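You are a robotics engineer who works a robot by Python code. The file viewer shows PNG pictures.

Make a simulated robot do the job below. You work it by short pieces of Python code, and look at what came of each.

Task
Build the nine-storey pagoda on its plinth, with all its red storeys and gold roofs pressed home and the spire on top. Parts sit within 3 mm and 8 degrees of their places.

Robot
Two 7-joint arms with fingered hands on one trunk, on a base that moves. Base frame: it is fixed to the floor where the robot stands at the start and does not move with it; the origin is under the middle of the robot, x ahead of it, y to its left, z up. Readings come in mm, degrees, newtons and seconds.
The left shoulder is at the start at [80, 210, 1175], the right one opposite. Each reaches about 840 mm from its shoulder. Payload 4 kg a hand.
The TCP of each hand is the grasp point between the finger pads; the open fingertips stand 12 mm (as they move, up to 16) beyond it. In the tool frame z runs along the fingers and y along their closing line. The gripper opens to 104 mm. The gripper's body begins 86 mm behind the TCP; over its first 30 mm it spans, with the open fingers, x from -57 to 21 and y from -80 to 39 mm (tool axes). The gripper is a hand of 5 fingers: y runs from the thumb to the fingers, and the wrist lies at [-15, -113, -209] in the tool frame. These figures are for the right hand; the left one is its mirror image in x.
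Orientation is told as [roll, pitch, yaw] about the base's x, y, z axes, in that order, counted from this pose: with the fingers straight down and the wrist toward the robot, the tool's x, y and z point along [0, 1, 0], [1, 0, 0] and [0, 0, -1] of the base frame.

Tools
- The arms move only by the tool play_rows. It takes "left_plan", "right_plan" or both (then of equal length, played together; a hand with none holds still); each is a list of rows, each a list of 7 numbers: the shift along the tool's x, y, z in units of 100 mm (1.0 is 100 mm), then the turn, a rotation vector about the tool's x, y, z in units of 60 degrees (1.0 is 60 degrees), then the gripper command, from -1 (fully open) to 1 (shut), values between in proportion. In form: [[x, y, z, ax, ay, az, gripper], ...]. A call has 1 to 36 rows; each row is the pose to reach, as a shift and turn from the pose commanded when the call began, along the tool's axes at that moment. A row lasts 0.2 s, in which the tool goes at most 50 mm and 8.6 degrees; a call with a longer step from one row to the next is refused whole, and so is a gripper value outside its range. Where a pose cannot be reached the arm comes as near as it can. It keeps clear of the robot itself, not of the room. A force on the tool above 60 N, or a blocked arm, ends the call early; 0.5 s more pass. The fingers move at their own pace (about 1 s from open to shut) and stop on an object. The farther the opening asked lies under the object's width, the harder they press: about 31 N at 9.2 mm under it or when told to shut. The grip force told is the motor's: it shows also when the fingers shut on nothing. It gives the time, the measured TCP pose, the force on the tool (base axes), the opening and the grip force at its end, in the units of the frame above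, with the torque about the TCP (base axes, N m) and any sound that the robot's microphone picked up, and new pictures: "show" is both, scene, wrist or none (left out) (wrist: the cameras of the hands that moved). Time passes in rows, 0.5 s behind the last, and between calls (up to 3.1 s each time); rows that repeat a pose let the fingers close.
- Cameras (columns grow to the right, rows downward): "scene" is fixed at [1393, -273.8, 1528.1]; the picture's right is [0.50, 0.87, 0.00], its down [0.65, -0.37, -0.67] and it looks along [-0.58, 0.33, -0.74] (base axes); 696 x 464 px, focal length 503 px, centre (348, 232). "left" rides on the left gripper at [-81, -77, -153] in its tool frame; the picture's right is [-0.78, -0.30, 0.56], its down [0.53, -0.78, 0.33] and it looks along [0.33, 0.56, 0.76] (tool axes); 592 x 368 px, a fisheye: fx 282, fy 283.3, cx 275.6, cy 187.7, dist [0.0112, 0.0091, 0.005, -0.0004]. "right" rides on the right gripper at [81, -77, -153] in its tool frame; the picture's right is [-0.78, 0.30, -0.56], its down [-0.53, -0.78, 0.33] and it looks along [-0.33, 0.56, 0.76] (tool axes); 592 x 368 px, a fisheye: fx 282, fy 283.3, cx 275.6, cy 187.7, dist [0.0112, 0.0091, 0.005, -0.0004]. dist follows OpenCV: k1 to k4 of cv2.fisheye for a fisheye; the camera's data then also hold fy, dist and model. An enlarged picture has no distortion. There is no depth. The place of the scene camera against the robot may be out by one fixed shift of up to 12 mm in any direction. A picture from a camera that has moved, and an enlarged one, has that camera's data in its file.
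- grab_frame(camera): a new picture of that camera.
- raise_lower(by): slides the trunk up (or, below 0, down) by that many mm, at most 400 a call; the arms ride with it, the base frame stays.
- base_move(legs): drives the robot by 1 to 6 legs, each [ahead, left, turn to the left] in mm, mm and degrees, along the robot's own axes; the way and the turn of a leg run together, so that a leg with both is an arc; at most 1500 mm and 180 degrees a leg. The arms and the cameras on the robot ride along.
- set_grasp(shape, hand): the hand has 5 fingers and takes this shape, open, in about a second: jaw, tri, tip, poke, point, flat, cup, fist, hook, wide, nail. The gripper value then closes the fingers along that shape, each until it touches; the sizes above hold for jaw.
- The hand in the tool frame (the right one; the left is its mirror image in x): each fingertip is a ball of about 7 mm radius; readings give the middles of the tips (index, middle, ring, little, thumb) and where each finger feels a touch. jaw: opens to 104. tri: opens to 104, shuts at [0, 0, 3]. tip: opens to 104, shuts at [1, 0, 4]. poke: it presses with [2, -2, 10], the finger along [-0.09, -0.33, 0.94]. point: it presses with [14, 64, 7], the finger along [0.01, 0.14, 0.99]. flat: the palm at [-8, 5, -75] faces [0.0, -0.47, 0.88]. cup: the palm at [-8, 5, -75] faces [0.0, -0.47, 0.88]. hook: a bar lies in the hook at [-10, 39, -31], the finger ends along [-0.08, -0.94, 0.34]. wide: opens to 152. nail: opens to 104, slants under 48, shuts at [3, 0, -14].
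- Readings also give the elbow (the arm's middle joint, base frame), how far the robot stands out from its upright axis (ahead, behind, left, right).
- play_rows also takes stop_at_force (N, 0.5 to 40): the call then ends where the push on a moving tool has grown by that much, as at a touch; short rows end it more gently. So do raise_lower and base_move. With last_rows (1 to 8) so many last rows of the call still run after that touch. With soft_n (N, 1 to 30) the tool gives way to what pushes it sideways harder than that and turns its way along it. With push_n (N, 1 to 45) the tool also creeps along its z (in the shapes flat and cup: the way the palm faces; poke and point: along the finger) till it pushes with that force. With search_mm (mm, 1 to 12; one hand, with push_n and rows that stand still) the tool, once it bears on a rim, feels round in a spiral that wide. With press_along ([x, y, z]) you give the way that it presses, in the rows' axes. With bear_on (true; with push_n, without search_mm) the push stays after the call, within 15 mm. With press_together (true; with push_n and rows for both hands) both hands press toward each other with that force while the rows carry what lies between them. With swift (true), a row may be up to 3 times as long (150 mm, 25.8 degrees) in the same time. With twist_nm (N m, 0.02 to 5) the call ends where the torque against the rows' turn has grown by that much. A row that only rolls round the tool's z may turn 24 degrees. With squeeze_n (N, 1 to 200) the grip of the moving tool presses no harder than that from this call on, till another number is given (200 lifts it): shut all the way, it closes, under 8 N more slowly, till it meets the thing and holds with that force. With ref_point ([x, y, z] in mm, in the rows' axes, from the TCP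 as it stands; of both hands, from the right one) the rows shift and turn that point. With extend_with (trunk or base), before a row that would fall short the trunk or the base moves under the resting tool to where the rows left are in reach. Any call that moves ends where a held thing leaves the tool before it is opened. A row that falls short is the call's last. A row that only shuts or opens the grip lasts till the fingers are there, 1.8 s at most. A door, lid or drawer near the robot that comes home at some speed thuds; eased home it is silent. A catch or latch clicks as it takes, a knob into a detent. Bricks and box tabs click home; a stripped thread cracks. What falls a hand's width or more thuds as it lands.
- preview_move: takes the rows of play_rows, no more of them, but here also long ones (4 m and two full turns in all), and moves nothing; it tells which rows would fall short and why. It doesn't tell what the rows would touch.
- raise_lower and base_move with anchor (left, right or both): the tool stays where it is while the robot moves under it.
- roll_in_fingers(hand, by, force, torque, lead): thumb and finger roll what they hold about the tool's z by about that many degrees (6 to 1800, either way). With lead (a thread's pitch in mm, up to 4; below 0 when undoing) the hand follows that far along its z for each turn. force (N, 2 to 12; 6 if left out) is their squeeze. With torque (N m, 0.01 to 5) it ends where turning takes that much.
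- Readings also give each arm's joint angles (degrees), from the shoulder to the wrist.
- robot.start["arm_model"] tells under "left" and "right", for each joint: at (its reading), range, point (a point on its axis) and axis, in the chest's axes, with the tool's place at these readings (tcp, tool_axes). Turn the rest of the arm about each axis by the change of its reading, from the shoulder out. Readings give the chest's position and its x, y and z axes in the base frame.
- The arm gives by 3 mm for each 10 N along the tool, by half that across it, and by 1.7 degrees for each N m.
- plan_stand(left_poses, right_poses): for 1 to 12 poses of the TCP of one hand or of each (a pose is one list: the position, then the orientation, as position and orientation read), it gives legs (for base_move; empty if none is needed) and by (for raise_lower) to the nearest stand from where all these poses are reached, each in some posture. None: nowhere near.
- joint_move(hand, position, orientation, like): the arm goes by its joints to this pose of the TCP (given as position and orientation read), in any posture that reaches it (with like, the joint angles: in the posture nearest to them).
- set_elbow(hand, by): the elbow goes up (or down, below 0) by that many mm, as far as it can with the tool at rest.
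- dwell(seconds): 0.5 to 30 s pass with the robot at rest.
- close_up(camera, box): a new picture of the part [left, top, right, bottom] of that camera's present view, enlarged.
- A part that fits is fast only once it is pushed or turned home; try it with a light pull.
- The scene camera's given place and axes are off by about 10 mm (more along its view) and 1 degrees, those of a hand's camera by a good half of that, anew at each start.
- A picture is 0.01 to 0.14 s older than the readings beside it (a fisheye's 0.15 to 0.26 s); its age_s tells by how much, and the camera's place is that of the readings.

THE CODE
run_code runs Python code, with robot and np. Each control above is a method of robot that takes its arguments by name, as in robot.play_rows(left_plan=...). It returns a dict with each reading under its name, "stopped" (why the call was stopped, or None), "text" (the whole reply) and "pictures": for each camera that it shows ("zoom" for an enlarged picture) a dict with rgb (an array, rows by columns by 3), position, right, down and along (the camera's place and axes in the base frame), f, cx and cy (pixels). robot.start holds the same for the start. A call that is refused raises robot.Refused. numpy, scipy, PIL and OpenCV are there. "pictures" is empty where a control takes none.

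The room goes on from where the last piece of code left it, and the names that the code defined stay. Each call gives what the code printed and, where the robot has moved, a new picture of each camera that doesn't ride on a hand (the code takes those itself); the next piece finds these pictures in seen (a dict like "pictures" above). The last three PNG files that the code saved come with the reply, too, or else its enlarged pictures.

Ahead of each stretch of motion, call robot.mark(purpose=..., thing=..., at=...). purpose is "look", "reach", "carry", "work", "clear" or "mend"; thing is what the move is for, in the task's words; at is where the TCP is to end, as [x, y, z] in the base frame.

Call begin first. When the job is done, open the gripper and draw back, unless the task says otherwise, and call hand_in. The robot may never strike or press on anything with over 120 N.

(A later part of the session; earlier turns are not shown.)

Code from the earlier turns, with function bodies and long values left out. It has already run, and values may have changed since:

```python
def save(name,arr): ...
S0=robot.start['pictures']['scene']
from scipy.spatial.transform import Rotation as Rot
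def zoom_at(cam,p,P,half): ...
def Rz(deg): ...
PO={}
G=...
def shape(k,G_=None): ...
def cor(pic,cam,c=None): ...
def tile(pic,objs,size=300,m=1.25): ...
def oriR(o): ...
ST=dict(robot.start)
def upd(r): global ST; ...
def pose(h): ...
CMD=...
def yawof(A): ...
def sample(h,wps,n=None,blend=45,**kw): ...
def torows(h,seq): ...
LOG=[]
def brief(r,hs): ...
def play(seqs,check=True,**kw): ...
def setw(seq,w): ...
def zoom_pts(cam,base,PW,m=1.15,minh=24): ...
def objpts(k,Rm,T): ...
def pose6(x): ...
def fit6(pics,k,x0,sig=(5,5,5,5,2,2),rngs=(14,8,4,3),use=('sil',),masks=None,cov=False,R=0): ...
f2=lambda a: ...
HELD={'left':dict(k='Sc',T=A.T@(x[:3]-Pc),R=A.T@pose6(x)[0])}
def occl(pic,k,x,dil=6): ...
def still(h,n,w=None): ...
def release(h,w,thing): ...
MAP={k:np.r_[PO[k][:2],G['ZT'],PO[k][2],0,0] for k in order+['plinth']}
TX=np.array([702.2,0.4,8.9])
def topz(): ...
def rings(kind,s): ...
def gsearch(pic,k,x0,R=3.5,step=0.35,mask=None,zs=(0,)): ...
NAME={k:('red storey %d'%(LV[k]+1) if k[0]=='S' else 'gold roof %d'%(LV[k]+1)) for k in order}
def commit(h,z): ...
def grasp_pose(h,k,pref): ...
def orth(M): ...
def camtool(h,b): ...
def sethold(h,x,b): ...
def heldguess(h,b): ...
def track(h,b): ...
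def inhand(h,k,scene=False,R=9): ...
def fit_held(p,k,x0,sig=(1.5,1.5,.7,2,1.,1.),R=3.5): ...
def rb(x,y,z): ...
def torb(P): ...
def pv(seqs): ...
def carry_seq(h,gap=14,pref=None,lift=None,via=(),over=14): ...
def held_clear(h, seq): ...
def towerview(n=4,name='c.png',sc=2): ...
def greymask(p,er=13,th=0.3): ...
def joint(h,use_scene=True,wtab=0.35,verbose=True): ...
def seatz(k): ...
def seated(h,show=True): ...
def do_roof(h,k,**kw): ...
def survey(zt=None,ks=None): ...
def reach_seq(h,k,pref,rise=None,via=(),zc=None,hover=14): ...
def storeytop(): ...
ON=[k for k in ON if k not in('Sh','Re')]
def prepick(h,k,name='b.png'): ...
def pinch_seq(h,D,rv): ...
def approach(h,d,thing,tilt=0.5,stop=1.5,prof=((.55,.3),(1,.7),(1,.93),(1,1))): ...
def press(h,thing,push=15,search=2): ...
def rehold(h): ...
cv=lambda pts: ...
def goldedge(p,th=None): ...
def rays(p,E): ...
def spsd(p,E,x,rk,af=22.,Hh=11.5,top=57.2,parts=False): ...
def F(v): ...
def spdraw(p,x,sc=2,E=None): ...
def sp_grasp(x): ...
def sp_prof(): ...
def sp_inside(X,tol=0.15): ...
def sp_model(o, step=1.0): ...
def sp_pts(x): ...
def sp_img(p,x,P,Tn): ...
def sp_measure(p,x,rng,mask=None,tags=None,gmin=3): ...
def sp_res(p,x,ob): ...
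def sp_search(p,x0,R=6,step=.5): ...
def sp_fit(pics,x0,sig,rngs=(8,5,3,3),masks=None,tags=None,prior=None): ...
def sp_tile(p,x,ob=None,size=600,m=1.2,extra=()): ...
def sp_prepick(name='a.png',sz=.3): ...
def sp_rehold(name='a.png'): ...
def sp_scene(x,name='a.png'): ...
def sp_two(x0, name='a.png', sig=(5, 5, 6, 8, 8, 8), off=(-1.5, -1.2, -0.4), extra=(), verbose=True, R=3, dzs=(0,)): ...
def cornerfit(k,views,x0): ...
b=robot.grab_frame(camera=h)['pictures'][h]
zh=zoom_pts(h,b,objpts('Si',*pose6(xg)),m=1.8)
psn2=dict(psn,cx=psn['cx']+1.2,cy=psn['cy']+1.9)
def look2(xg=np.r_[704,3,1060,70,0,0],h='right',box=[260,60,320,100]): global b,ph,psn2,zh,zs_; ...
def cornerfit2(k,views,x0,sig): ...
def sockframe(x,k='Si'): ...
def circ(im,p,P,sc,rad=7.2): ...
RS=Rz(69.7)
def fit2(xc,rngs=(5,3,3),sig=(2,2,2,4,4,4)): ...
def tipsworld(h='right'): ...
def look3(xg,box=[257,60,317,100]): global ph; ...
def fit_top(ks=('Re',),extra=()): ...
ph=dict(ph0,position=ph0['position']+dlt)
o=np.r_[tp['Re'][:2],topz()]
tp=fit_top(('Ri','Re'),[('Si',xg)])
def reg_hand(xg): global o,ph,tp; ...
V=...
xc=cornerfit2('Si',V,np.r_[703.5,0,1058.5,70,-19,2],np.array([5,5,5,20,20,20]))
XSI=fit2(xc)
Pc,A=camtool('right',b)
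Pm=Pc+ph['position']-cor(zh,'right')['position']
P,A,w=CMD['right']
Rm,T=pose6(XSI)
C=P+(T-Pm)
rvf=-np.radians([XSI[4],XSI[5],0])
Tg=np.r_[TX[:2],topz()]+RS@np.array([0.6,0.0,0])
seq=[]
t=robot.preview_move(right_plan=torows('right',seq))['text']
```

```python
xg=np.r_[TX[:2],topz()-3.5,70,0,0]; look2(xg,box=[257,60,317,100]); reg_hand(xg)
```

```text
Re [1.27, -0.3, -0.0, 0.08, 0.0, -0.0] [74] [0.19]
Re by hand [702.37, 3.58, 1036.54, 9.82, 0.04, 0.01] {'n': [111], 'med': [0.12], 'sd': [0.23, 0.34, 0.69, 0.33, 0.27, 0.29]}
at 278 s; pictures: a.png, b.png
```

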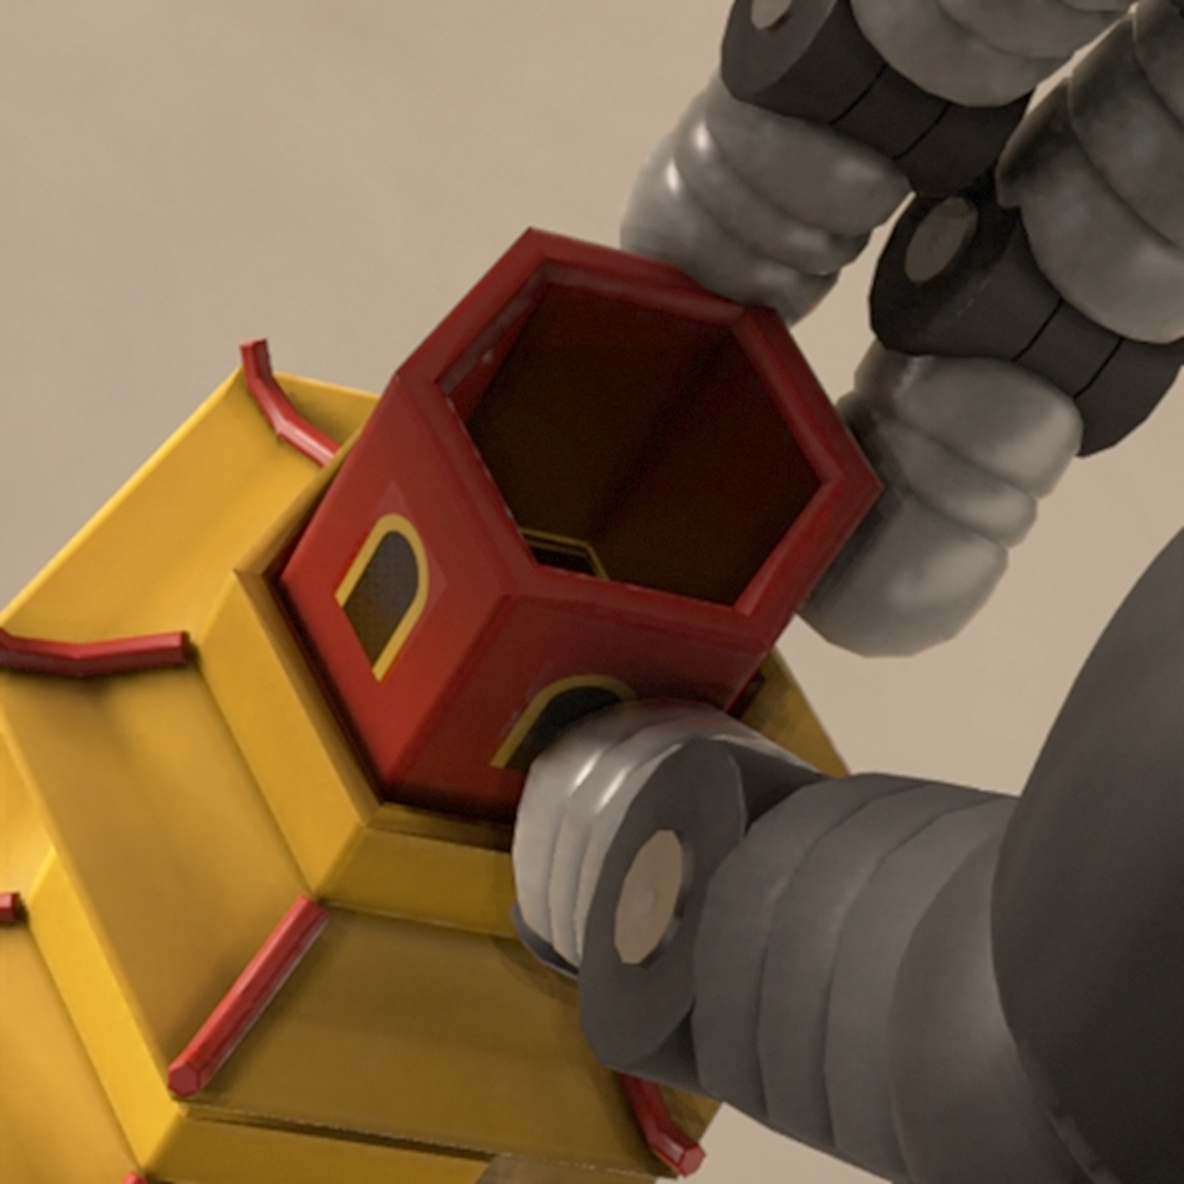

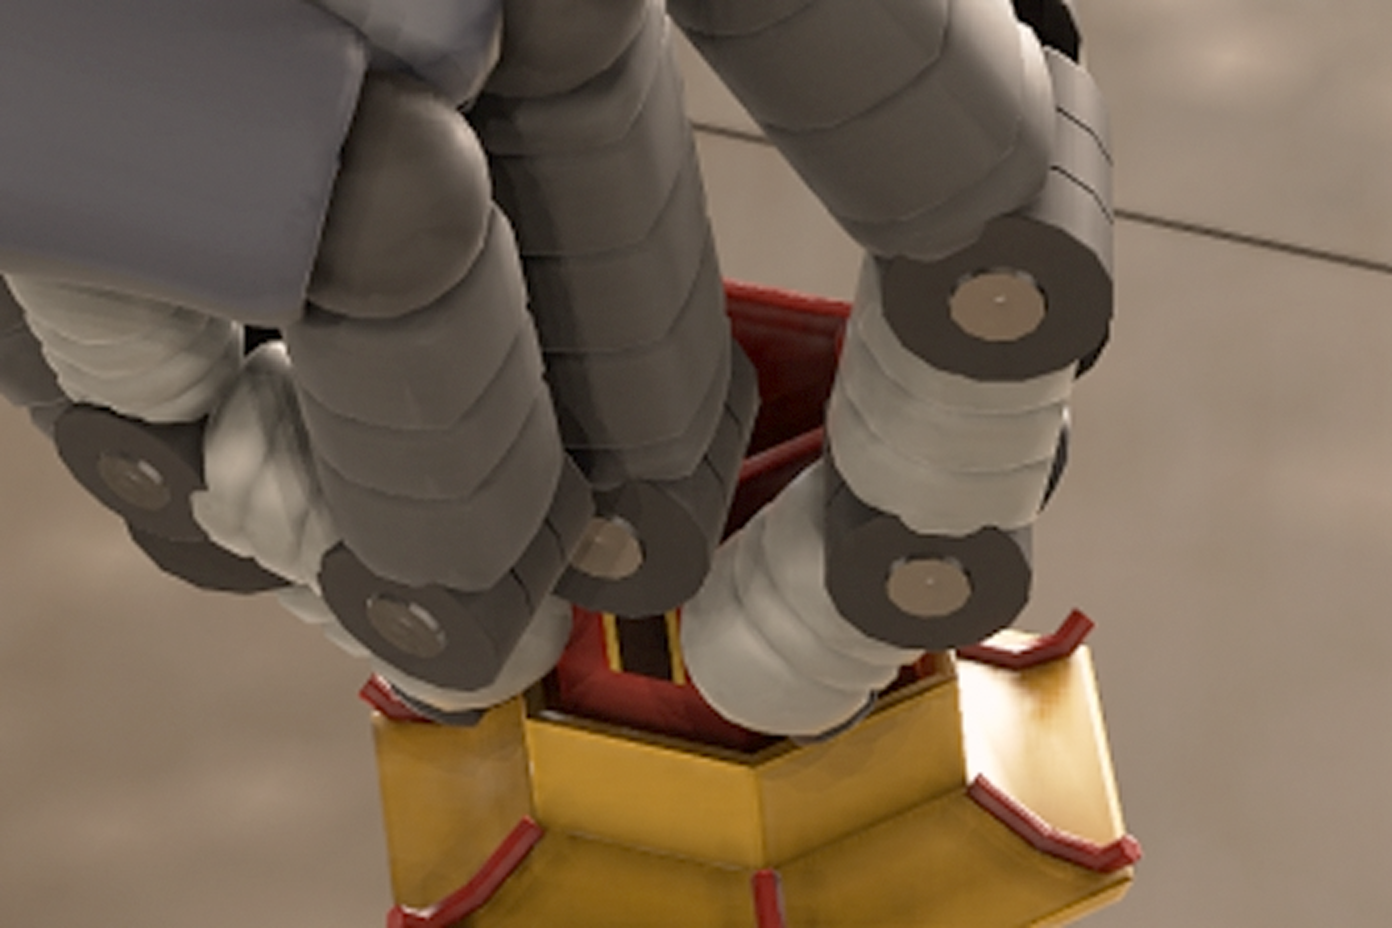

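```python
V=[(ph,2,[('top',0,(529,227)),('top',1,(397,375)),('top',2,(509,594)),('top',3,(770,650)),('top',4,(884,485)),('top',5,(776,309))])]
xc=cornerfit2('Si',V,np.r_[o[:2],topz()-3.5,70,0,0],np.array([.2,.2,3,3,5,5])); 
xf,pks,st=fit6([ph,psn2],'Si',xc,sig=(.3,.3,2,3,3,3),rngs=(5,3,3),use=('sil',),masks=[greymask(ph),greymask(psn2,9)]); print(f2(xf),st,'depth',topz()-xf[2])
k,s=shape('Si'); save('a.png',np.hstack([tile(ph,[(k,s,*pose6(xf),pks[0])],650,m=1.7),tile(psn2,[(k,s,*pose6(xf),pks[1])],650,m=1.7)]))
print('tips',((tipsworld()-o)@RS).round(1).tolist())
```

```text
[704.09, 0.09, 1055.17, 68.71, 0.44, -0.93] [0.5, 0.6, -1.2, -1.2, 1.4, 0.0, -0.5, 0.2, 0.7, 1.8, -5.8, -10.9, 0.6, -0.3, 0.2, -0.4, 0.1, -0.2]
[704.45, 0.23, 1055.25, 68.68, 1.09, -2.58] {'n': [71, 20], 'med': [0.78, 0.39], 'sd': [0.13, 0.15, 0.11, 0.58, 0.51, 0.63]} depth 2.8692520734457503
tips [[17.3, -5.5, 19.7], [3.4, -19.1, 12.9], [-18.2, -5.6, 9.5]]
at 278 s; pictures: a.png
```

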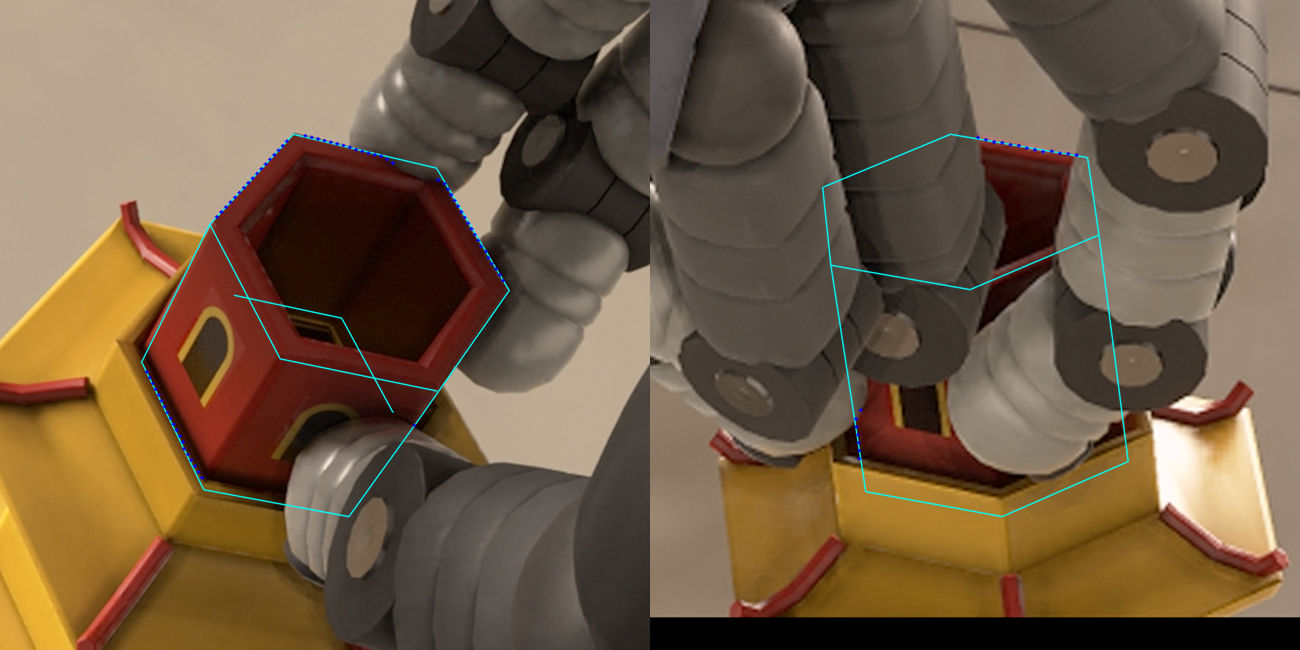

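```python
h='right'; P,A,w=CMD[h]; dn=(pose(h)[1].T@np.array([0,0,-1.])); print(dn)
robot.mark(purpose='work',thing=NAME['Si'],at=(P-[0,0,5]).tolist())
z0=ST['right_position'][2]
r=upd(robot.play_rows(right_plan=still(h,1),push_n=12,search_mm=1,press_along=dn.tolist())); LOG.append(r['text']); brief(r,[h]); print('sank',z0-r['right_position'][2])
```

```text
[-0.3 -0.3  0.9]
t 280.1 stopped stopped in row 1 (right hand): it sank and bears again, or is held from two sides; the commanded pose is now the measured one [('heard', 'snap')]
  right [707.1, -8.3, 1073.4] [16.8, -14.6, 54.8] cmd [ 706.5   -5.7 1077.3] F [-0.1, -0.6, 2.5] T [-0.08, 0.03, 0.02] w 17.0 gf 9.1 tips [[8.6, 22.9, 3.9], [-10.2, 9.4, 3.2], [1.0, -10.9, 1.8]] q [-37.4, -41.8, -14.7, 135.2, -28.8, -42.8, 43.7] elb [655.5, -480.1, 1194.9]
  | left_mean force: [0.04, 0.17, -0.16]
  | left_touch: [[-5.8, 5.6, 6.4], [5.0, 7.1, 11.4], -, -, [-2.3, -5.4, 4.5]]
  | right_mean force: [0.03, -0.78, 5.84]
  | right_touch: [[7.5, 18.9, 2.5], [-5.4, 8.4, 3.6], -, -, [2.3, -12.6, 9.9]]
  | right joints allow a turn about the tool's z of: [80.0, -60.0]
  | the right tool went since the first touch: [0.6, 1.3, 0.0]
  | heard: snap
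  | stopped in row 1 (right hand): it sank and bears again, or is held from two sides; the commanded pose is now the measured one
sank 3.199999999999818
at 280 s; pictures: scene
```

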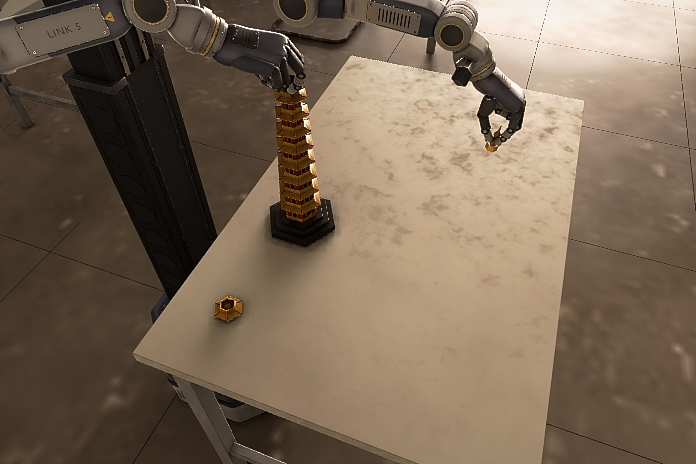

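```python
xg=np.r_[TX[:2],topz()-7.5,70,0,0]; look2(xg,box=[257,60,317,100]); reg_hand(xg)
x1,info=gsearch(ph,'Si',np.r_[o[:2],topz()-6,69.7,0,0],R=0,zs=np.arange(-4,4.1,.25)); print(info)
xf,pks,st=fit6([ph,psn2],'Si',x1,sig=(.2,.2,2,1,1,1),rngs=(5,3,3),use=('sil',),masks=[greymask(ph)|occl(ph,'Re',MAP['Re'])*0,greymask(psn2,9)]); print(f2(xf),st,'depth',topz()-xf[2])
k,s=shape('Si'); save('a.png',np.hstack([tile(ph,[(k,s,*pose6(xf),pks[0])],650,m=1.7),tile(psn2,[(k,s,*pose6(xf),pks[1])],650,m=1.7)]))
print('tips',((tipsworld()-o)@RS).round(1).tolist())
```

```text
Re [2.23, 1.27, -0.0, -0.29, 0.0, 0.0] [72] [0.19]
Re by hand [700.18, 3.47, 1038.5, 9.72, 0.03, -0.03] {'n': [106], 'med': [0.4], 'sd': [0.28, 0.43, 0.84, 0.32, 0.29, 0.29]}
([0.0, 0.0, -2.5], None)
[704.96, 1.73, 1049.76, 69.4, 0.08, 0.34] {'n': [66, 5], 'med': [0.2, 4.04], 'sd': [0.16, 0.17, 0.25, 0.53, 0.6, 0.7]} depth 8.361764753220541
tips [[17.1, -5.7, 14.1], [1.0, -20.3, 6.1], [-16.5, -4.9, 5.5]]
at 280 s; pictures: b.png, a.png
```

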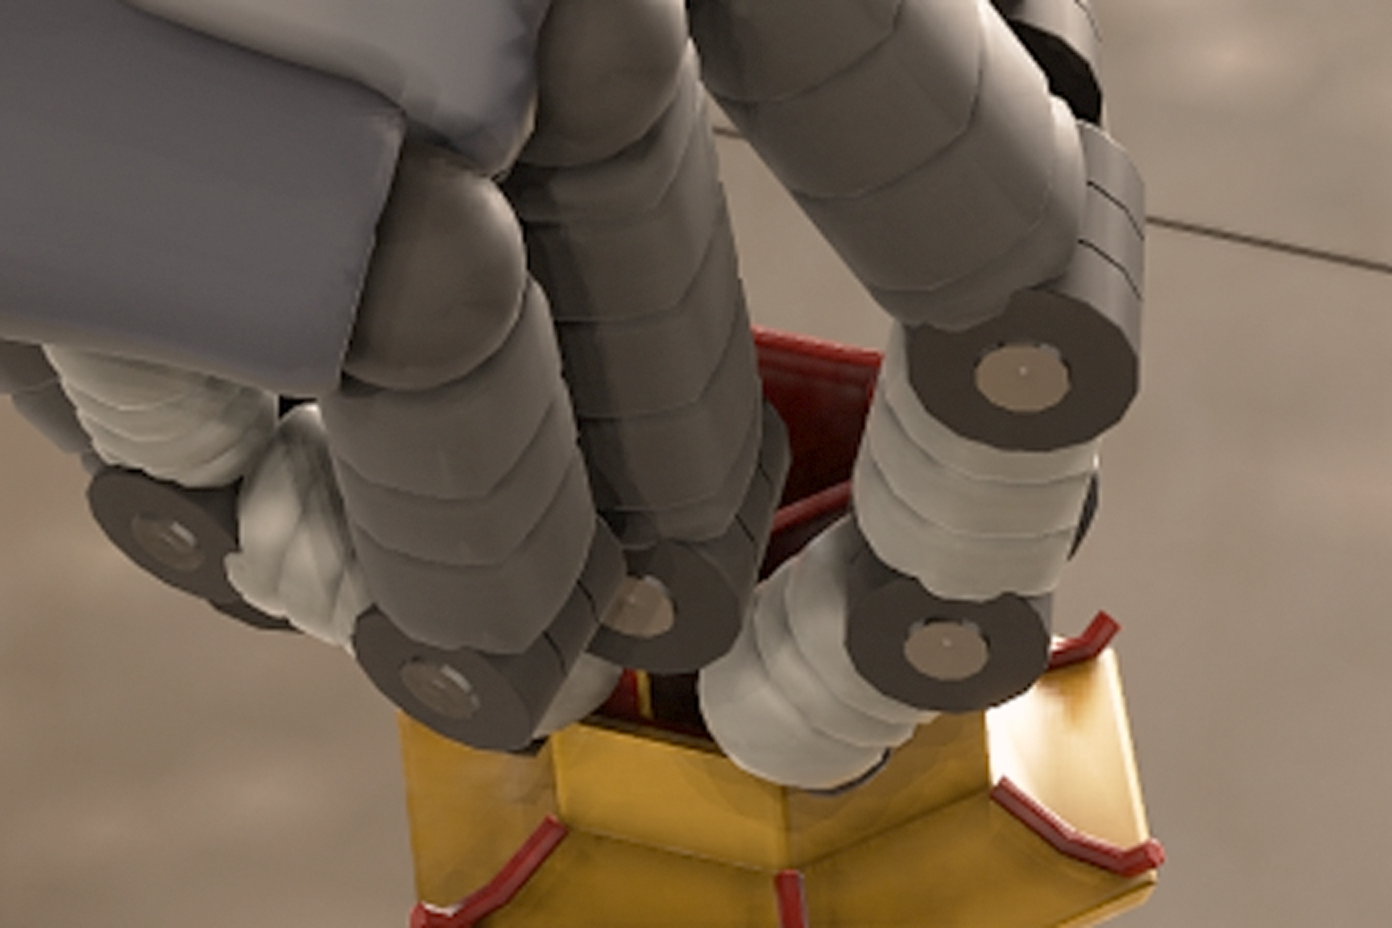

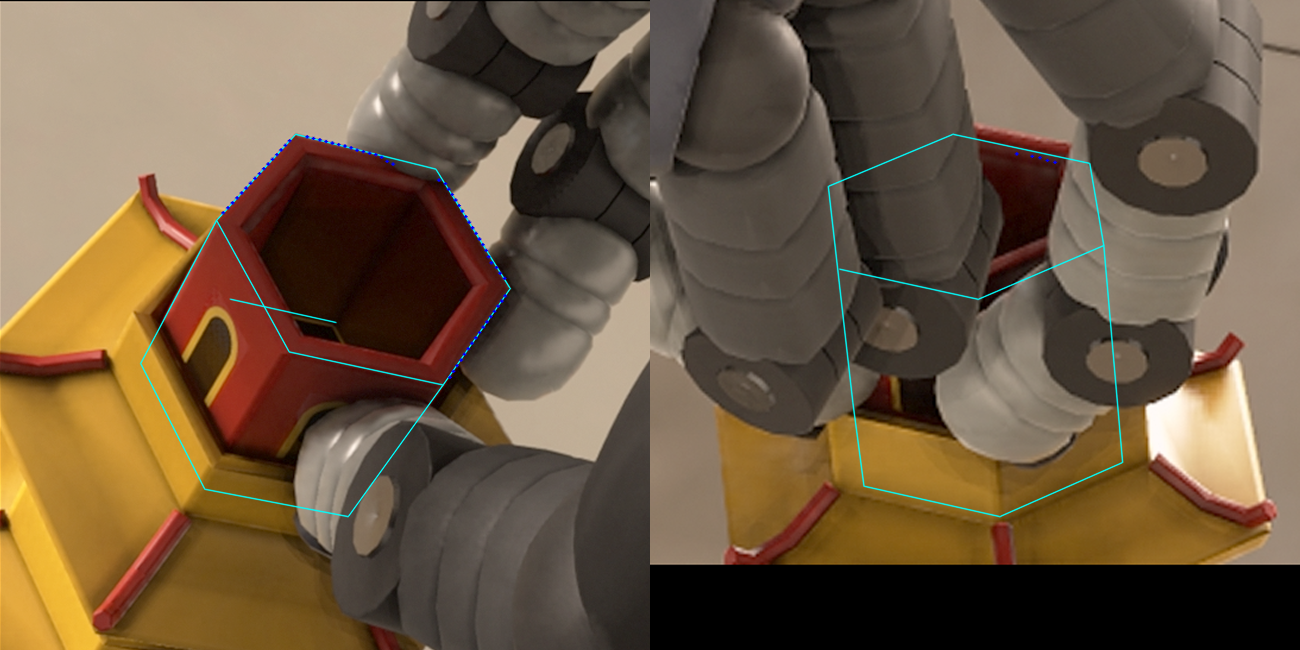

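```python
h='right'; Pc,Ac=camtool(h,b); Pm=Pc+ph['position']-cor(zh,h)['position']; print(Pc,Pm,pose(h)[0])
CMD[h][0]=(Pm*2+Pc)/3; CMD[h][1]=orth(Ac+pose(h)[1])
commit(h,seatz('Si')); print(MAP['Si'])
release(h,39,NAME['Si'])
_gp=grasp_pose
def grasp_pose(h,k,pref):
    if k!='Rf': return _gp(h,k,pref)
    A=oriR([0,0,PO[k][2]+60-14]); return np.r_[MAP[k][:2],G['ZT']+25.7]-A@np.array([4.0,0.3,0]),A
Pg,Ag=grasp_pose(h,'Rf',0); P,A,w=CMD[h]
wps=[(P+[0,0,52],Rot.from_rotvec(Rot.from_matrix(Ag@A.T).as_rotvec()*.2).as_matrix()@A,0),(rb(255,-190,1105),Ag,0),(Pg+[0,0,100],Ag,0),(Pg+[0,0,14],Ag,0)]
seq=setw(sample(h,wps,a_dn=8,a_up=14),39); print(np.array([np.r_[torb(p),yawof(a),np.degrees(np.arccos(-a[2,2]))] for p,a,w in seq]).round(0)); print(pv({h:seq}))
```

```text
[ 705.5   -8.8 1072.6] [ 710.3  -10.5 1072.2] [ 707.1   -8.3 1073.4]
[ 702.7    0.5 1050.2    9.7    0.     0. ]
t 281.6 stopped None []
  right [707.5, -8.5, 1073.0] [16.7, -14.8, 54.7] cmd [ 708.7  -10.  1072.3] F [-0.1, 0.8, 0.6] T [-0.02, -0.08, 0.02] w 39.9 gf 0.0 tips [[9.2, 26.4, 3.7], [-8.3, 25.3, 2.6], [-0.8, -27.4, 2.6]] q [-37.2, -42.0, -14.9, 134.9, -29.2, -42.4, 44.0] elb [655.6, -479.2, 1191.2]
  | left_mean force: [0.17, 0.08, -0.17]
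  | left_touch: [[-5.6, 6.2, 6.7], [5.3, 6.9, 11.5], -, -, [-2.1, -5.7, 4.8]]
  | right_mean force: [0.23, -0.24, 1.57]
  | right joints allow a turn about the tool's z of: [80.0, -60.0]
[[ 246.  -14. 1086.   55.   21.]
 [ 247.  -18. 1111.   55.   18.]
 [ 248.  -56. 1120.   54.   13.]
 [ 251.  -98. 1115.   54.    9.]
 [ 253. -141. 1110.   53.    5.]
 [ 253. -180. 1097.   53.    1.]
 [ 248. -203. 1062.   53.    0.]
 [ 242. -216. 1022.   53.    0.]
 [ 236. -228.  981.   53.    0.]
 [ 229. -241.  941.   53.    0.]
 [ 223. -253.  901.   53.    0.]
 [ 218. -263.  861.   53.    0.]
 [ 216. -267.  827.   53.    0.]
 [ 215. -268.  800.   53.    0.]
 [ 215. -268.  781.   53.    0.]
 [ 215. -268.  770.   53.    0.]
 [ 215. -268.  766.   53.    0.]]
right hand would fall short: row 3, 4, 5, 6, 7, 8, 9 (row 3: the arm would meet the robot's body; short by 23.0 mm and 3.0 degrees; another posture of the arm reaches the last pose; with extend_with the robot looks for a place from which the rows are in reach)
at 282 s; pictures: scene
```

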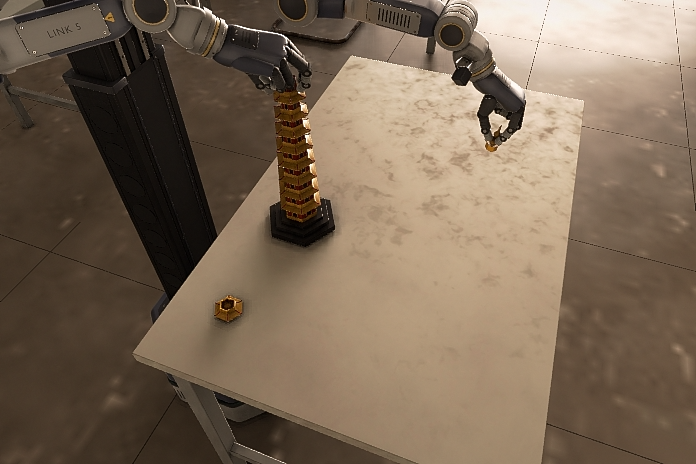

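```python
def mid(f): return Rot.from_rotvec(Rot.from_matrix(Ag@A.T).as_rotvec()*f).as_matrix()@A
best=None
for v1,v2 in (((320,-100,1100),(290,-240,980)),((345,-90,1105),(310,-240,980)),((375,-70,1105),(330,-240,980))):
    wps=[(P+[0,0,46],mid(.25),0),(rb(*v1),Ag,0),(rb(*v2),Ag,0),(Pg+[0,0,80],Ag,0),(Pg+[0,0,14],Ag,0)]
    seq=setw(sample(h,wps,a_dn=8,a_up=14),39); t=pv({h:seq}); print(len(seq),t)
    if 'every row' in t: best=seq; break
print(np.array([np.r_[torb(p),yawof(a),np.degrees(np.arccos(-a[2,2]))] for p,a,w in seq]).round(0))
```

```text
17 every row is in reach
[[ 246.  -14. 1086.   55.   20.]
 [ 251.  -19. 1109.   55.   17.]
 [ 275.  -48. 1111.   54.   10.]
 [ 301.  -80. 1103.   53.    4.]
 [ 314. -116. 1085.   53.    0.]
 [ 310. -149. 1058.   53.    0.]
 [ 303. -181. 1031.   53.    0.]
 [ 296. -213. 1003.   53.    0.]
 [ 284. -237.  970.   53.    0.]
 [ 267. -249.  933.   53.    0.]
 [ 248. -256.  896.   53.    0.]
 [ 229. -263.  859.   53.    0.]
 [ 219. -267.  827.   53.    0.]
 [ 216. -268.  800.   53.    0.]
 [ 215. -268.  781.   53.    0.]
 [ 215. -268.  770.   53.    0.]
 [ 215. -268.  766.   53.    0.]]
at 282 s; pictures: scene
```

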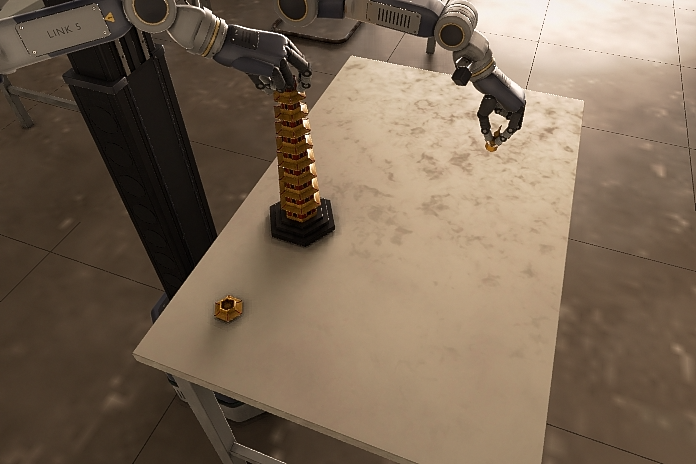

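```python
robot.mark(purpose='reach',thing=NAME['Rf'],at=Pg.tolist()); ON.remove('Rf')
r=play({'right':best})
```

```text
t 285.4 stopped None []
  right [844.5, -224.9, 765.5] [0.1, -0.1, 52.6] cmd [ 846.3 -225.6  766.1] F [0.1, -0.5, -0.1] T [-0.02, 0.0, -0.02] w 39.3 gf 0.1 tips [[9.2, 26.4, 3.7], [-9.2, 27.0, 4.0], [-0.1, -28.1, 3.0]] q [-43.1, -43.4, 19.5, 78.3, 54.6, -1.7, -34.3] elb [665.1, -487.1, 1198.3]
  | left_touch: [[-5.9, 6.2, 5.7], [4.6, 6.8, 11.6], -, -, [-1.7, -5.6, 4.9]]
  | right joints allow a turn about the tool's z of: [30.0, -50.0]
at 285 s; pictures: scene
```

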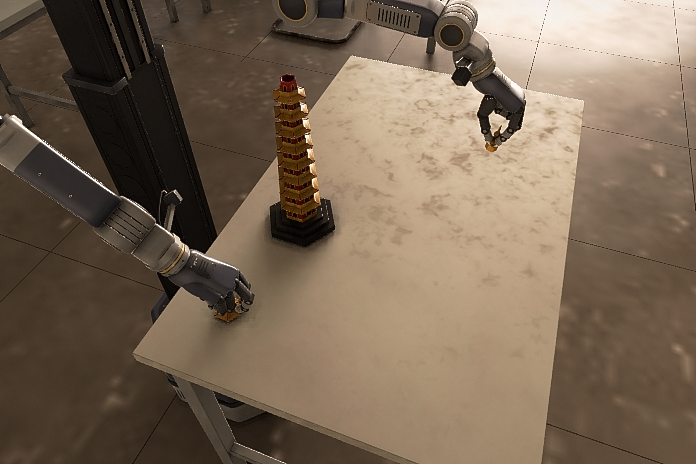

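```python
D,rv=prepick('right','Rf'); print(np.degrees(rv))
z=towerview(3,'c.png')
ps=cor(z,'scene'); tp=fit_top(('Rb','Re'))
x1=np.r_[tp['Re'][:2],MAP['Si'][2:]]; xf,pks,st=fit6([ps],'Si',x1,sig=(.2,.2,3,2,.3,.3),rngs=(6,4,3),use=('sil',)); print(f2(xf),st)
```

```text
Rf [842.41, -222.09, 724.06, 6.7, 0.05, 0.1] {'n': [130], 'med': [0.35], 'sd': [0.19, 0.07, 0.35, 0.33, 0.14, 0.14]} seen off map [-0.87, 0.8, -2.31] to go [-0.28, -1.44, -17.02] Pc-CMD [-0.59, 2.24, 0.71] rot [0.02, 0.01, -0.02] tips [[9.2, 26.4, 3.7], [-9.2, 27.0, 4.0], [-0.1, -28.1, 3.0]]
[-0.  -0.   0.1]
Rb [1.09, -0.22, -0.0, 0.0, 0.0, -0.0] [75] [0.16]
Re [1.18, -0.27, -0.0, 0.26, 0.0, -0.0] [73] [0.22]
[703.88, 0.18, 1051.16, 9.51, 0.01, -0.0] {'n': [39], 'med': [0.41], 'sd': [0.19, 0.15, 0.23, 1.17, 0.29, 0.3]}
at 285 s; pictures: b.png, c.png
```

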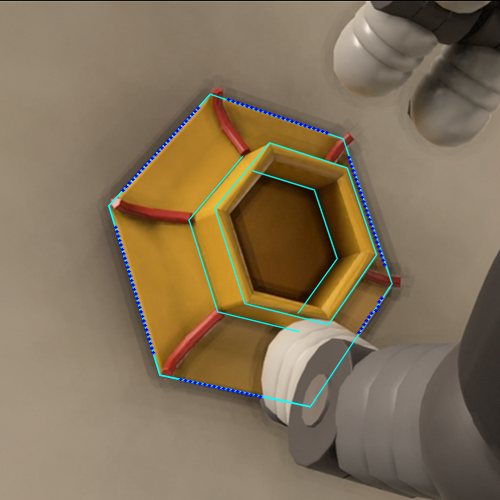

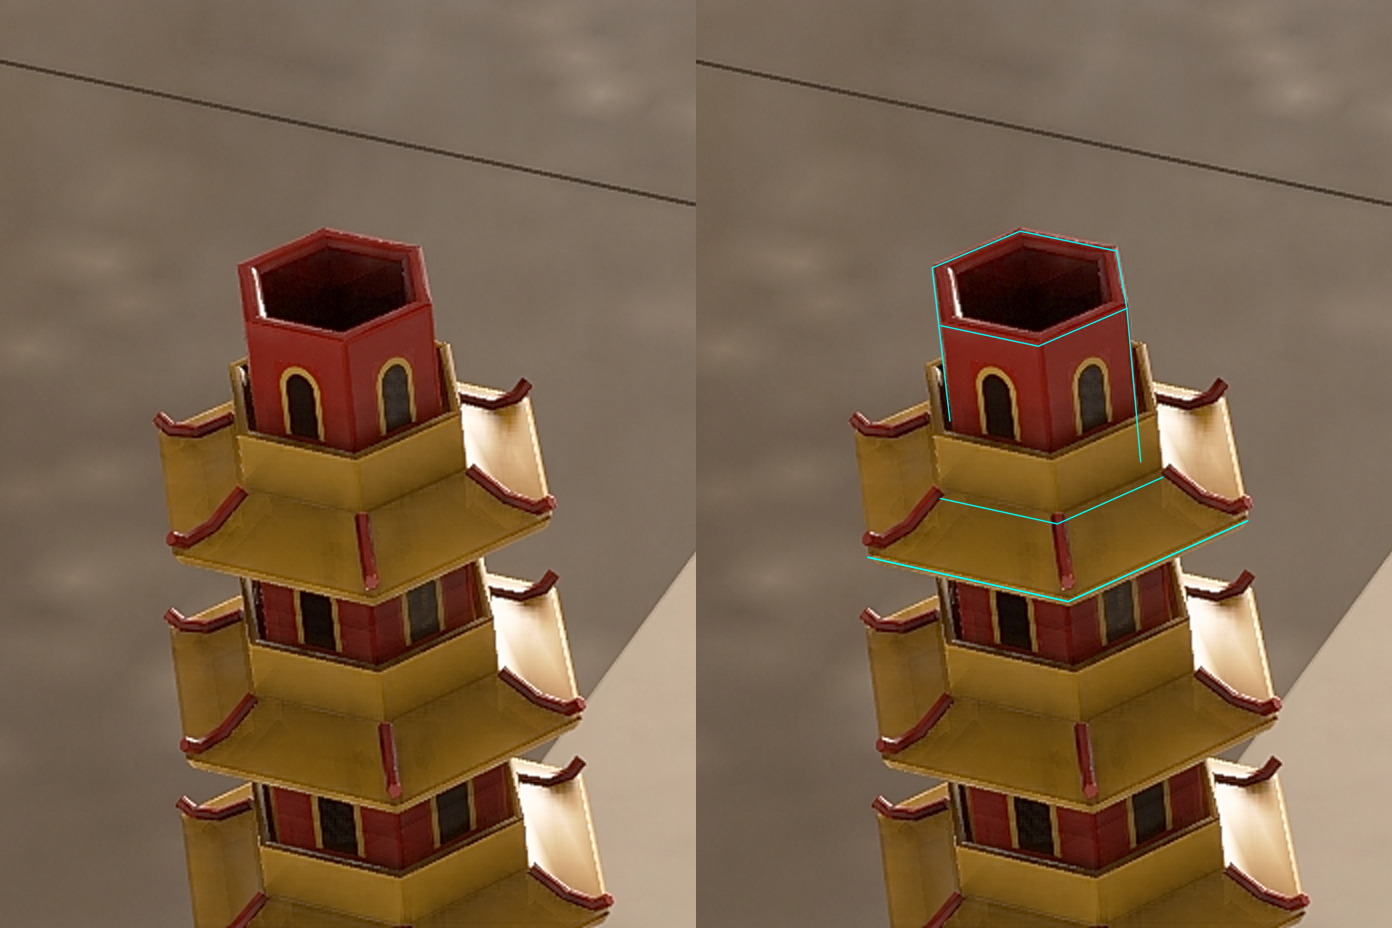

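```python
h='right'; b=robot.grab_frame(camera=h)['pictures'][h]; Pc,A=camtool(h,b)
p=cor(zoom_pts(h,b,objpts('Rf',*pose6(MAP['Rf'])),m=1.6),h); x1,_=gsearch(p,'Rf',MAP['Rf'],R=5,step=.5); x,pks,st=fit6([p],'Rf',x1,sig=(5,5,3,3,.15,.15),rngs=(8,5,3,3),use=('sil','any'),masks=[greymask(p)]); off=x[:3]-MAP['Rf'][:3]; print(f2(off),st,Pc)
TW=Pc-off+(np.array([ST[h+'_fingertips'][i] for i in (0,1,4)])+[-.5,1.3,5])@A.T; print(TW-MAP['Rf'][:3])
z=zoom_at('scene',cor(S0,'scene'),MAP['Rf'][:3]+[0,0,22],28); ps=cor(z,'scene')
q=dict(ps,rgb=circ(ps['rgb'].copy(),ps,TW,1)); save('a.png',tile(q,[(*shape('Rf'),*pose6(MAP['Rf']),None)],900,m=1.8))
```

```text
[-0.72, 0.82, -2.62] {'n': [203], 'med': [0.23], 'sd': [0.16, 0.06, 0.31, 0.25, 0.14, 0.14]} [ 845.7 -223.3  766.8]
[[ 13.   26.1  34.3]
 [ 28.   15.4  34. ]
 [-12.7 -22.9  35. ]]
at 285 s; pictures: a.png
```

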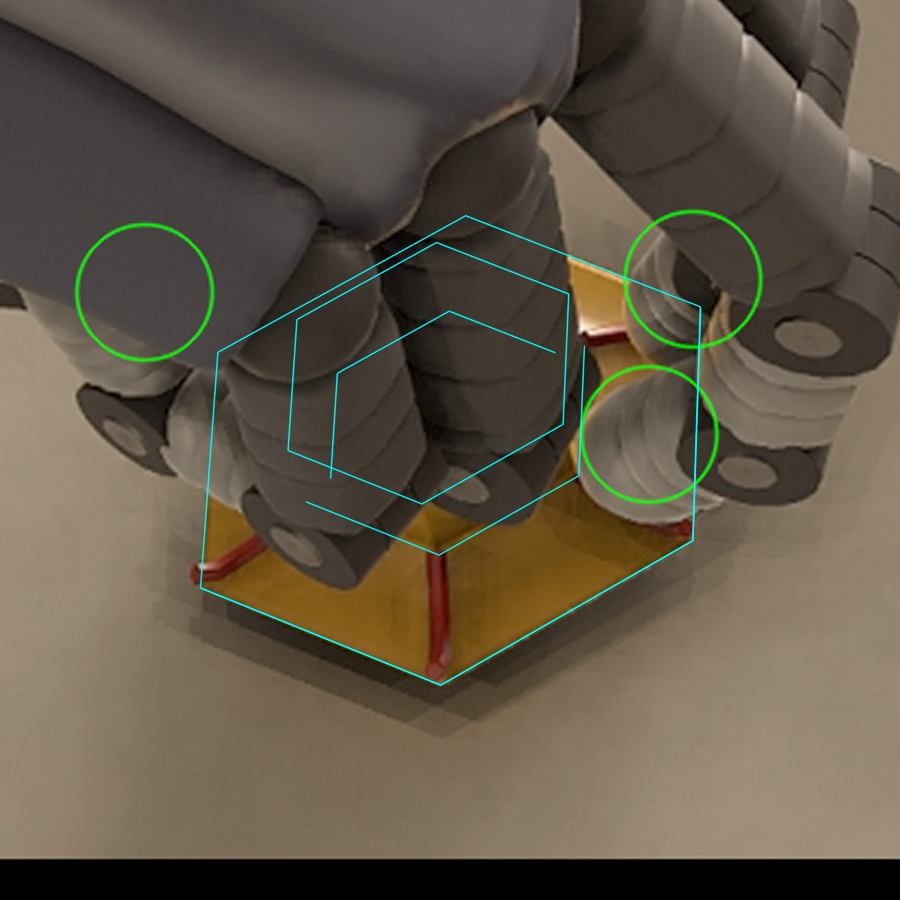

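```python
D2=D+CMD['right'][1]@np.array([0.6,-0.6,-1.2]); print(D2)
robot.mark(purpose='reach',thing=NAME['Rf'],at=(CMD['right'][0]+D2).tolist())
r=play({'right':pinch_seq('right',D2,rv)},squeeze_n=10)
```

```text
[ -1.1  -1.5 -15.8]
t 287.6 stopped None []
  right [845.6, -225.8, 751.0] [0.0, -0.3, 52.6] cmd [ 845.2 -227.1  750.3] F [0.9, -0.9, 4.1] T [0.03, -0.03, -0.01] w 21.5 gf 0.1 tips [[9.0, 16.2, 4.8], [-9.6, 14.7, 4.9], [0.4, -25.3, 3.4]] q [-47.3, -42.2, 18.8, 74.2, 56.0, 2.2, -32.5] elb [683.7, -483.5, 1193.3]
  | left_mean force: [-0.15, -0.15, -0.06]
  | left_touch: [[-5.8, 6.0, 5.8], [4.7, 7.2, 11.1], -, -, [-2.2, -5.2, 5.2]]
  | right_mean force: [0.2, -0.2, 1.33]
  | right_touch: [-, [-3.7, 12.8, 13.1], -, -, [1.8, -21.5, 8.2]]
  | right joints allow a turn about the tool's z of: [30.0, -50.0]
at 288 s; pictures: scene
```

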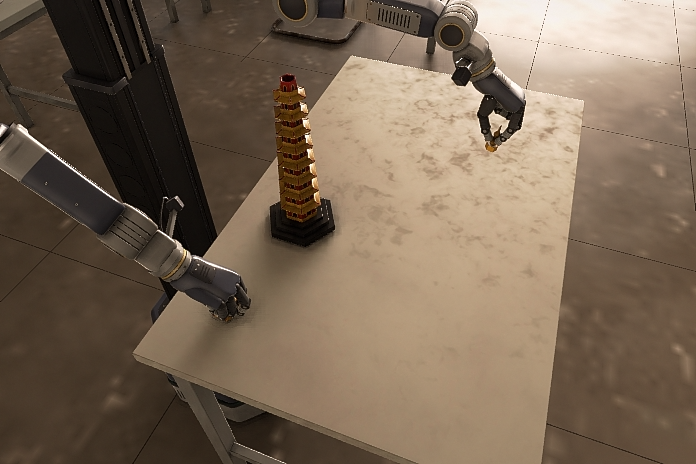

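```python
x=inhand('right','Rf',scene=True); Rm,T=pose6(x); b=robot.grab_frame(camera='right')['pictures']['right']; Pc,A=camtool('right',b)
print(((Pc+(np.array([ST['right_fingertips'][i] for i in (0,1,4)])+[-.5,1.3,5])@A.T-T)@Rm@Rz(60)).round(1))
seq,hov=carry_seq('right',pref=56,lift=830,via=[rb(300,-230,1000),rb(325,-110,1122)]); print(hov,yawof(seq[-1][1]),held_clear('right',seq),len(seq),pv({'right':seq})); print(np.array([np.r_[torb(p),yawof(a)] for p,a,w in seq]).round(0))
```

```text
in hand Rf [840.26, -223.73, 727.18, 6.07, 0.52, 1.04] {'n': [98], 'med': [0.15], 'sd': [0.31, 0.09, 0.4, 0.33, 0.32, 0.48]} moved [-3.02, -0.85, 0.81, -0.58, 0.52, 1.04] ([-2.0, -1.0, 0.0], np.float64(1.37))
 tool T [4.76, -1.52, 25.79] Pc-CMD [-0.27, 1.61, 2.73] rot [0.19, -0.17, -0.12]
[[ 19.3  -0.4  16.1]
 [ 13.5 -18.2  16.3]
 [-23.    0.9  17.3]]
[ 707.5   -0.9 1114.7] 56.21517427664501 14.0 17 every row is in reach
[[ 214. -269.  766.   53.]
 [ 214. -268.  799.   53.]
 [ 222. -265.  841.   53.]
 [ 239. -257.  879.   54.]
 [ 258. -249.  917.   54.]
 [ 277. -240.  954.   55.]
 [ 294. -228.  991.   56.]
 [ 305. -205. 1025.   56.]
 [ 311. -175. 1055.   56.]
 [ 318. -146. 1086.   56.]
 [ 318. -113. 1112.   56.]
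 [ 301.  -77. 1124.   56.]
 [ 282.  -49. 1126.   56.]
 [ 266.  -27. 1127.   56.]
 [ 255.  -12. 1126.   56.]
 [ 251.   -6. 1118.   56.]
 [ 251.   -6. 1115.   56.]]
at 288 s; pictures: scene, b.png
```

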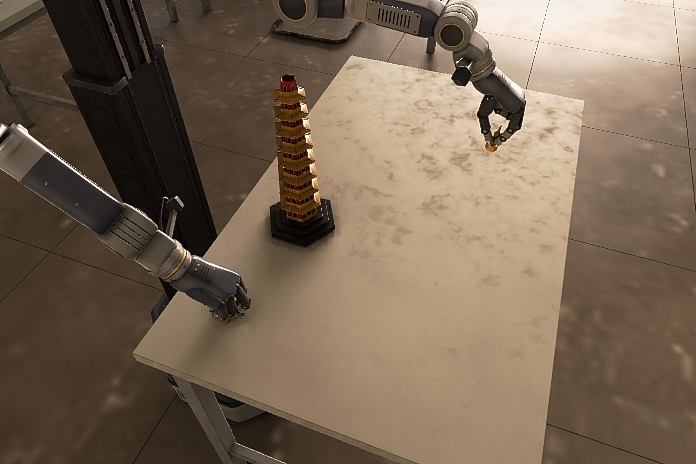

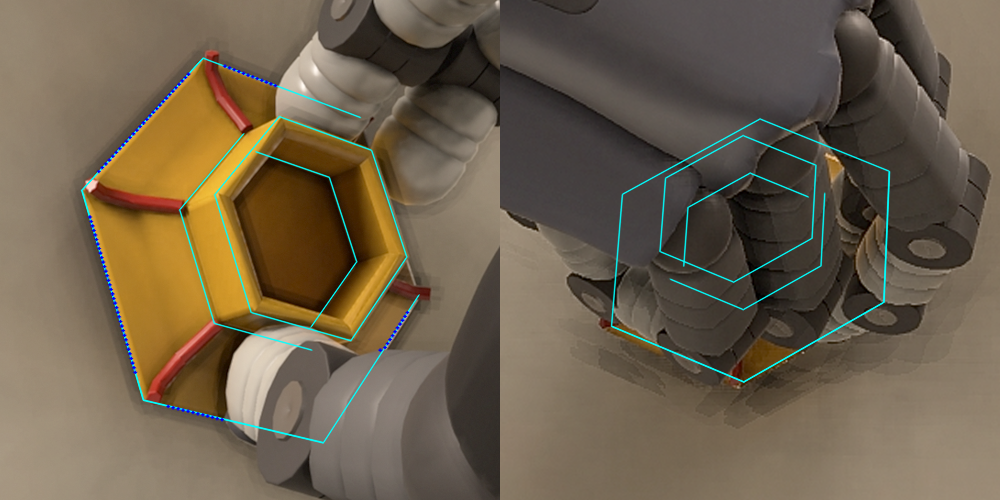

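```python
P,A,w=CMD['right']
robot.mark(purpose='reach',thing=NAME['Rf'],at=(P+[0,0,1.5]).tolist())
r=play({'right':[(P+[0,0,1.5],A,0)]*3},squeeze_n=10)
```

```text
t 288.7 stopped None []
  right [845.1, -226.9, 751.5] [-0.1, -0.1, 52.7] cmd [ 845.2 -227.1  751.8] F [0.6, -1.1, 2.5] T [0.0, 0.01, 0.02] w 16.5 gf 10.4 tips [[8.7, 15.3, 4.2], [-9.0, 6.7, 3.8], [0.8, -23.7, 3.1]] q [-46.7, -42.3, 18.8, 74.5, 55.7, 1.7, -32.8] elb [678.6, -487.5, 1194.5]
  | left_mean force: [0.12, 0.26, 0.14]
  | left_touch: [[-6.0, 6.0, 5.3], [5.1, 6.9, 10.7], -, -, [-2.0, -5.7, 4.5]]
  | right_mean force: [0.31, -0.54, 2.58]
  | right_touch: [[7.1, 9.9, 3.9], [-5.4, 2.8, 6.4], -, -, [2.7, -19.3, 5.8]]
  | right joints allow a turn about the tool's z of: [30.0, -50.0]
at 289 s; pictures: scene
```

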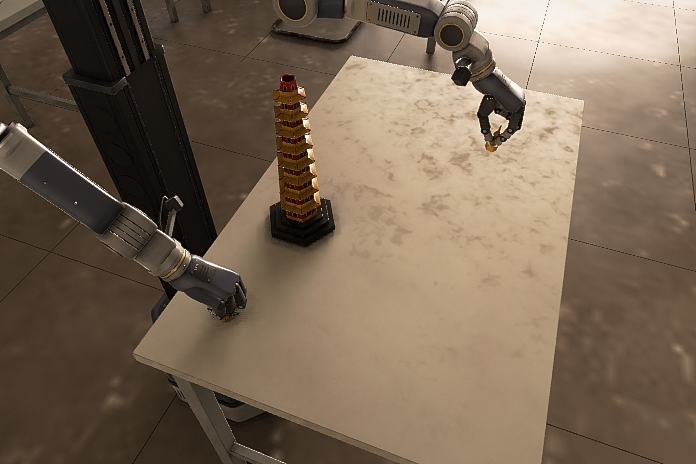

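```python
x=inhand('right','Rf'); Rm,T=pose6(x); b=robot.grab_frame(camera='right')['pictures']['right']; Pc,A=camtool('right',b)
print(((Pc+(np.array([ST['right_fingertips'][i] for i in (0,1,4)])+[-.5,1.3,5])@A.T-T)@Rm@Rz(60)).round(1))
```

```text
in hand Rf [836.64, -224.35, 726.46, 6.37, 0.46, 2.96] {'n': [107], 'med': [0.33], 'sd': [0.28, 0.09, 0.39, 0.32, 0.31, 0.43]} moved [-6.64, -1.46, 0.09, -0.28, 0.46, 2.96] ([-5.5, -2.0, 0.0], np.float64(1.2))
 tool T [6.83, -3.15, 26.53] Pc-CMD [-1.2, 1.11, 1.25] rot [0.01, -0.04, -0.13]
[[ 19.3  -2.5  17.7]
 [  6.7 -17.6  18.8]
 [-20.5  -0.8  18.2]]
at 289 s; pictures: b.png
```

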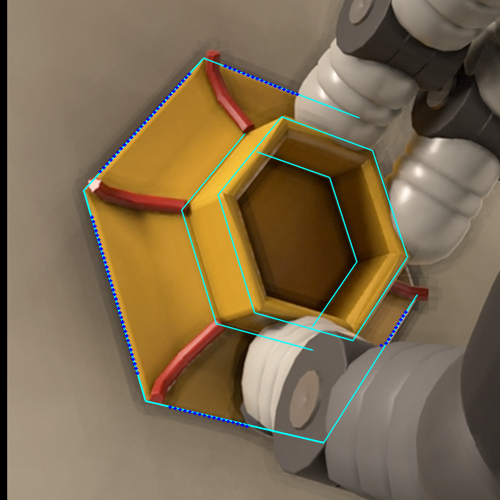

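```python
P,A,w=CMD['right']
robot.mark(purpose='carry',thing=NAME['Rf'],at=[707.5,-0.9,1095.0])
r=play({'right':[(P+[0,0,z_],A,0) for z_ in (5,14,20)]})
```

```text
t 290.3 stopped None []
  right [845.0, -225.1, 773.4] [-0.1, -0.1, 52.7] cmd [ 845.2 -227.1  771.8] F [0.2, -0.4, 0.2] T [-0.02, -0.01, 0.0] w 15.6 gf 8.8 tips [[8.7, 15.3, 4.2], [-9.2, 7.3, 3.6], [-0.8, -22.2, 2.5]] q [-41.2, -44.0, 19.4, 80.1, 53.4, -3.0, -34.4] elb [658.1, -488.8, 1199.1]
  | left_touch: [[-5.4, 6.4, 5.2], [5.7, 6.8, 11.1], -, -, [-2.0, -6.3, 6.2]]
  | right_touch: [[7.5, 9.9, 3.3], [-5.3, 3.9, 5.8], -, -, [2.0, -18.1, 3.1]]
  | right joints allow a turn about the tool's z of: [30.0, -50.0]
at 290 s; pictures: scene
```

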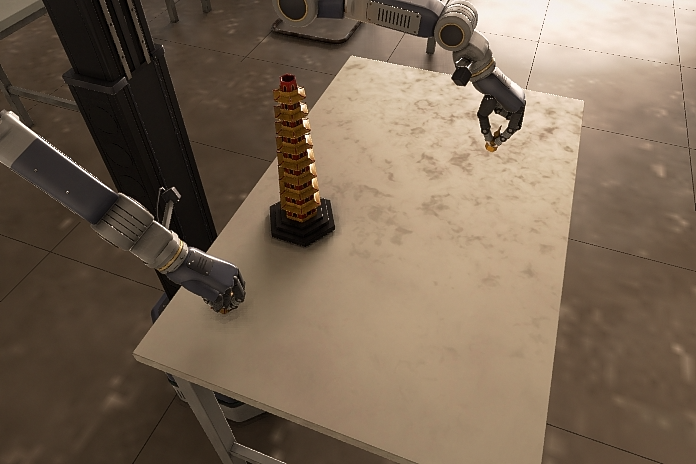

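```python
T0=HELD['right']['T'].copy()
def rehold2(h,sig=(2,2,2,5,4,4)):
    k=HELD[h]['k']; b=robot.grab_frame(camera=h)['pictures'][h]; x0=heldguess(h,b)
    z=zoom_pts(h,b,objpts(k,*pose6(x0)),m=1.4); p=cor(z,h); x,pks,st=fit_held(p,k,x0,sig=sig); print('rehold',f2(x),f2(x-x0),st,*track(h,b)); sethold(h,x,b)
    Pc,A=camtool(h,b); Rm,T=pose6(x); print('T',HELD[h]['T'],'tips in part',((Pc+(np.array([ST[h+'_fingertips'][i] for i in (0,1,4)])+[-.5,1.3,5])@A.T-T)@Rm).round(1).tolist())
    zs=zoom_pts('scene',S0,objpts(k,Rm,T))
    save('b.png',np.hstack([tile(p,[(*shape(k),Rm,T,pks[0])],650,m=1.3),tile(cor(zs,'scene'),[(*shape(k),Rm,T,None)],650,m=1.5)])); return x
x=rehold2('right')
```

```text
rehold [838.29, -220.93, 747.55, 7.65, 1.22, 5.11] [-0.6, 0.31, 0.06, 1.2, 0.65, 2.21] {'n': [197], 'med': [0.08], 'sd': [0.19, 0.08, 0.3, 0.25, 0.34, 0.33], 'search': ([0.35, 0.0, 0.0], np.float64(1.17))} Pc-CMD [1.03, 4.17, 2.28] rot [0.13, -0.1, -0.06]
T [ 7.5 -3.3 26.5] tips in part [[12.0, 15.1, 17.9], [18.9, -3.2, 19.7], [-7.9, -18.1, 18.9]]
at 290 s; pictures: b.png
```

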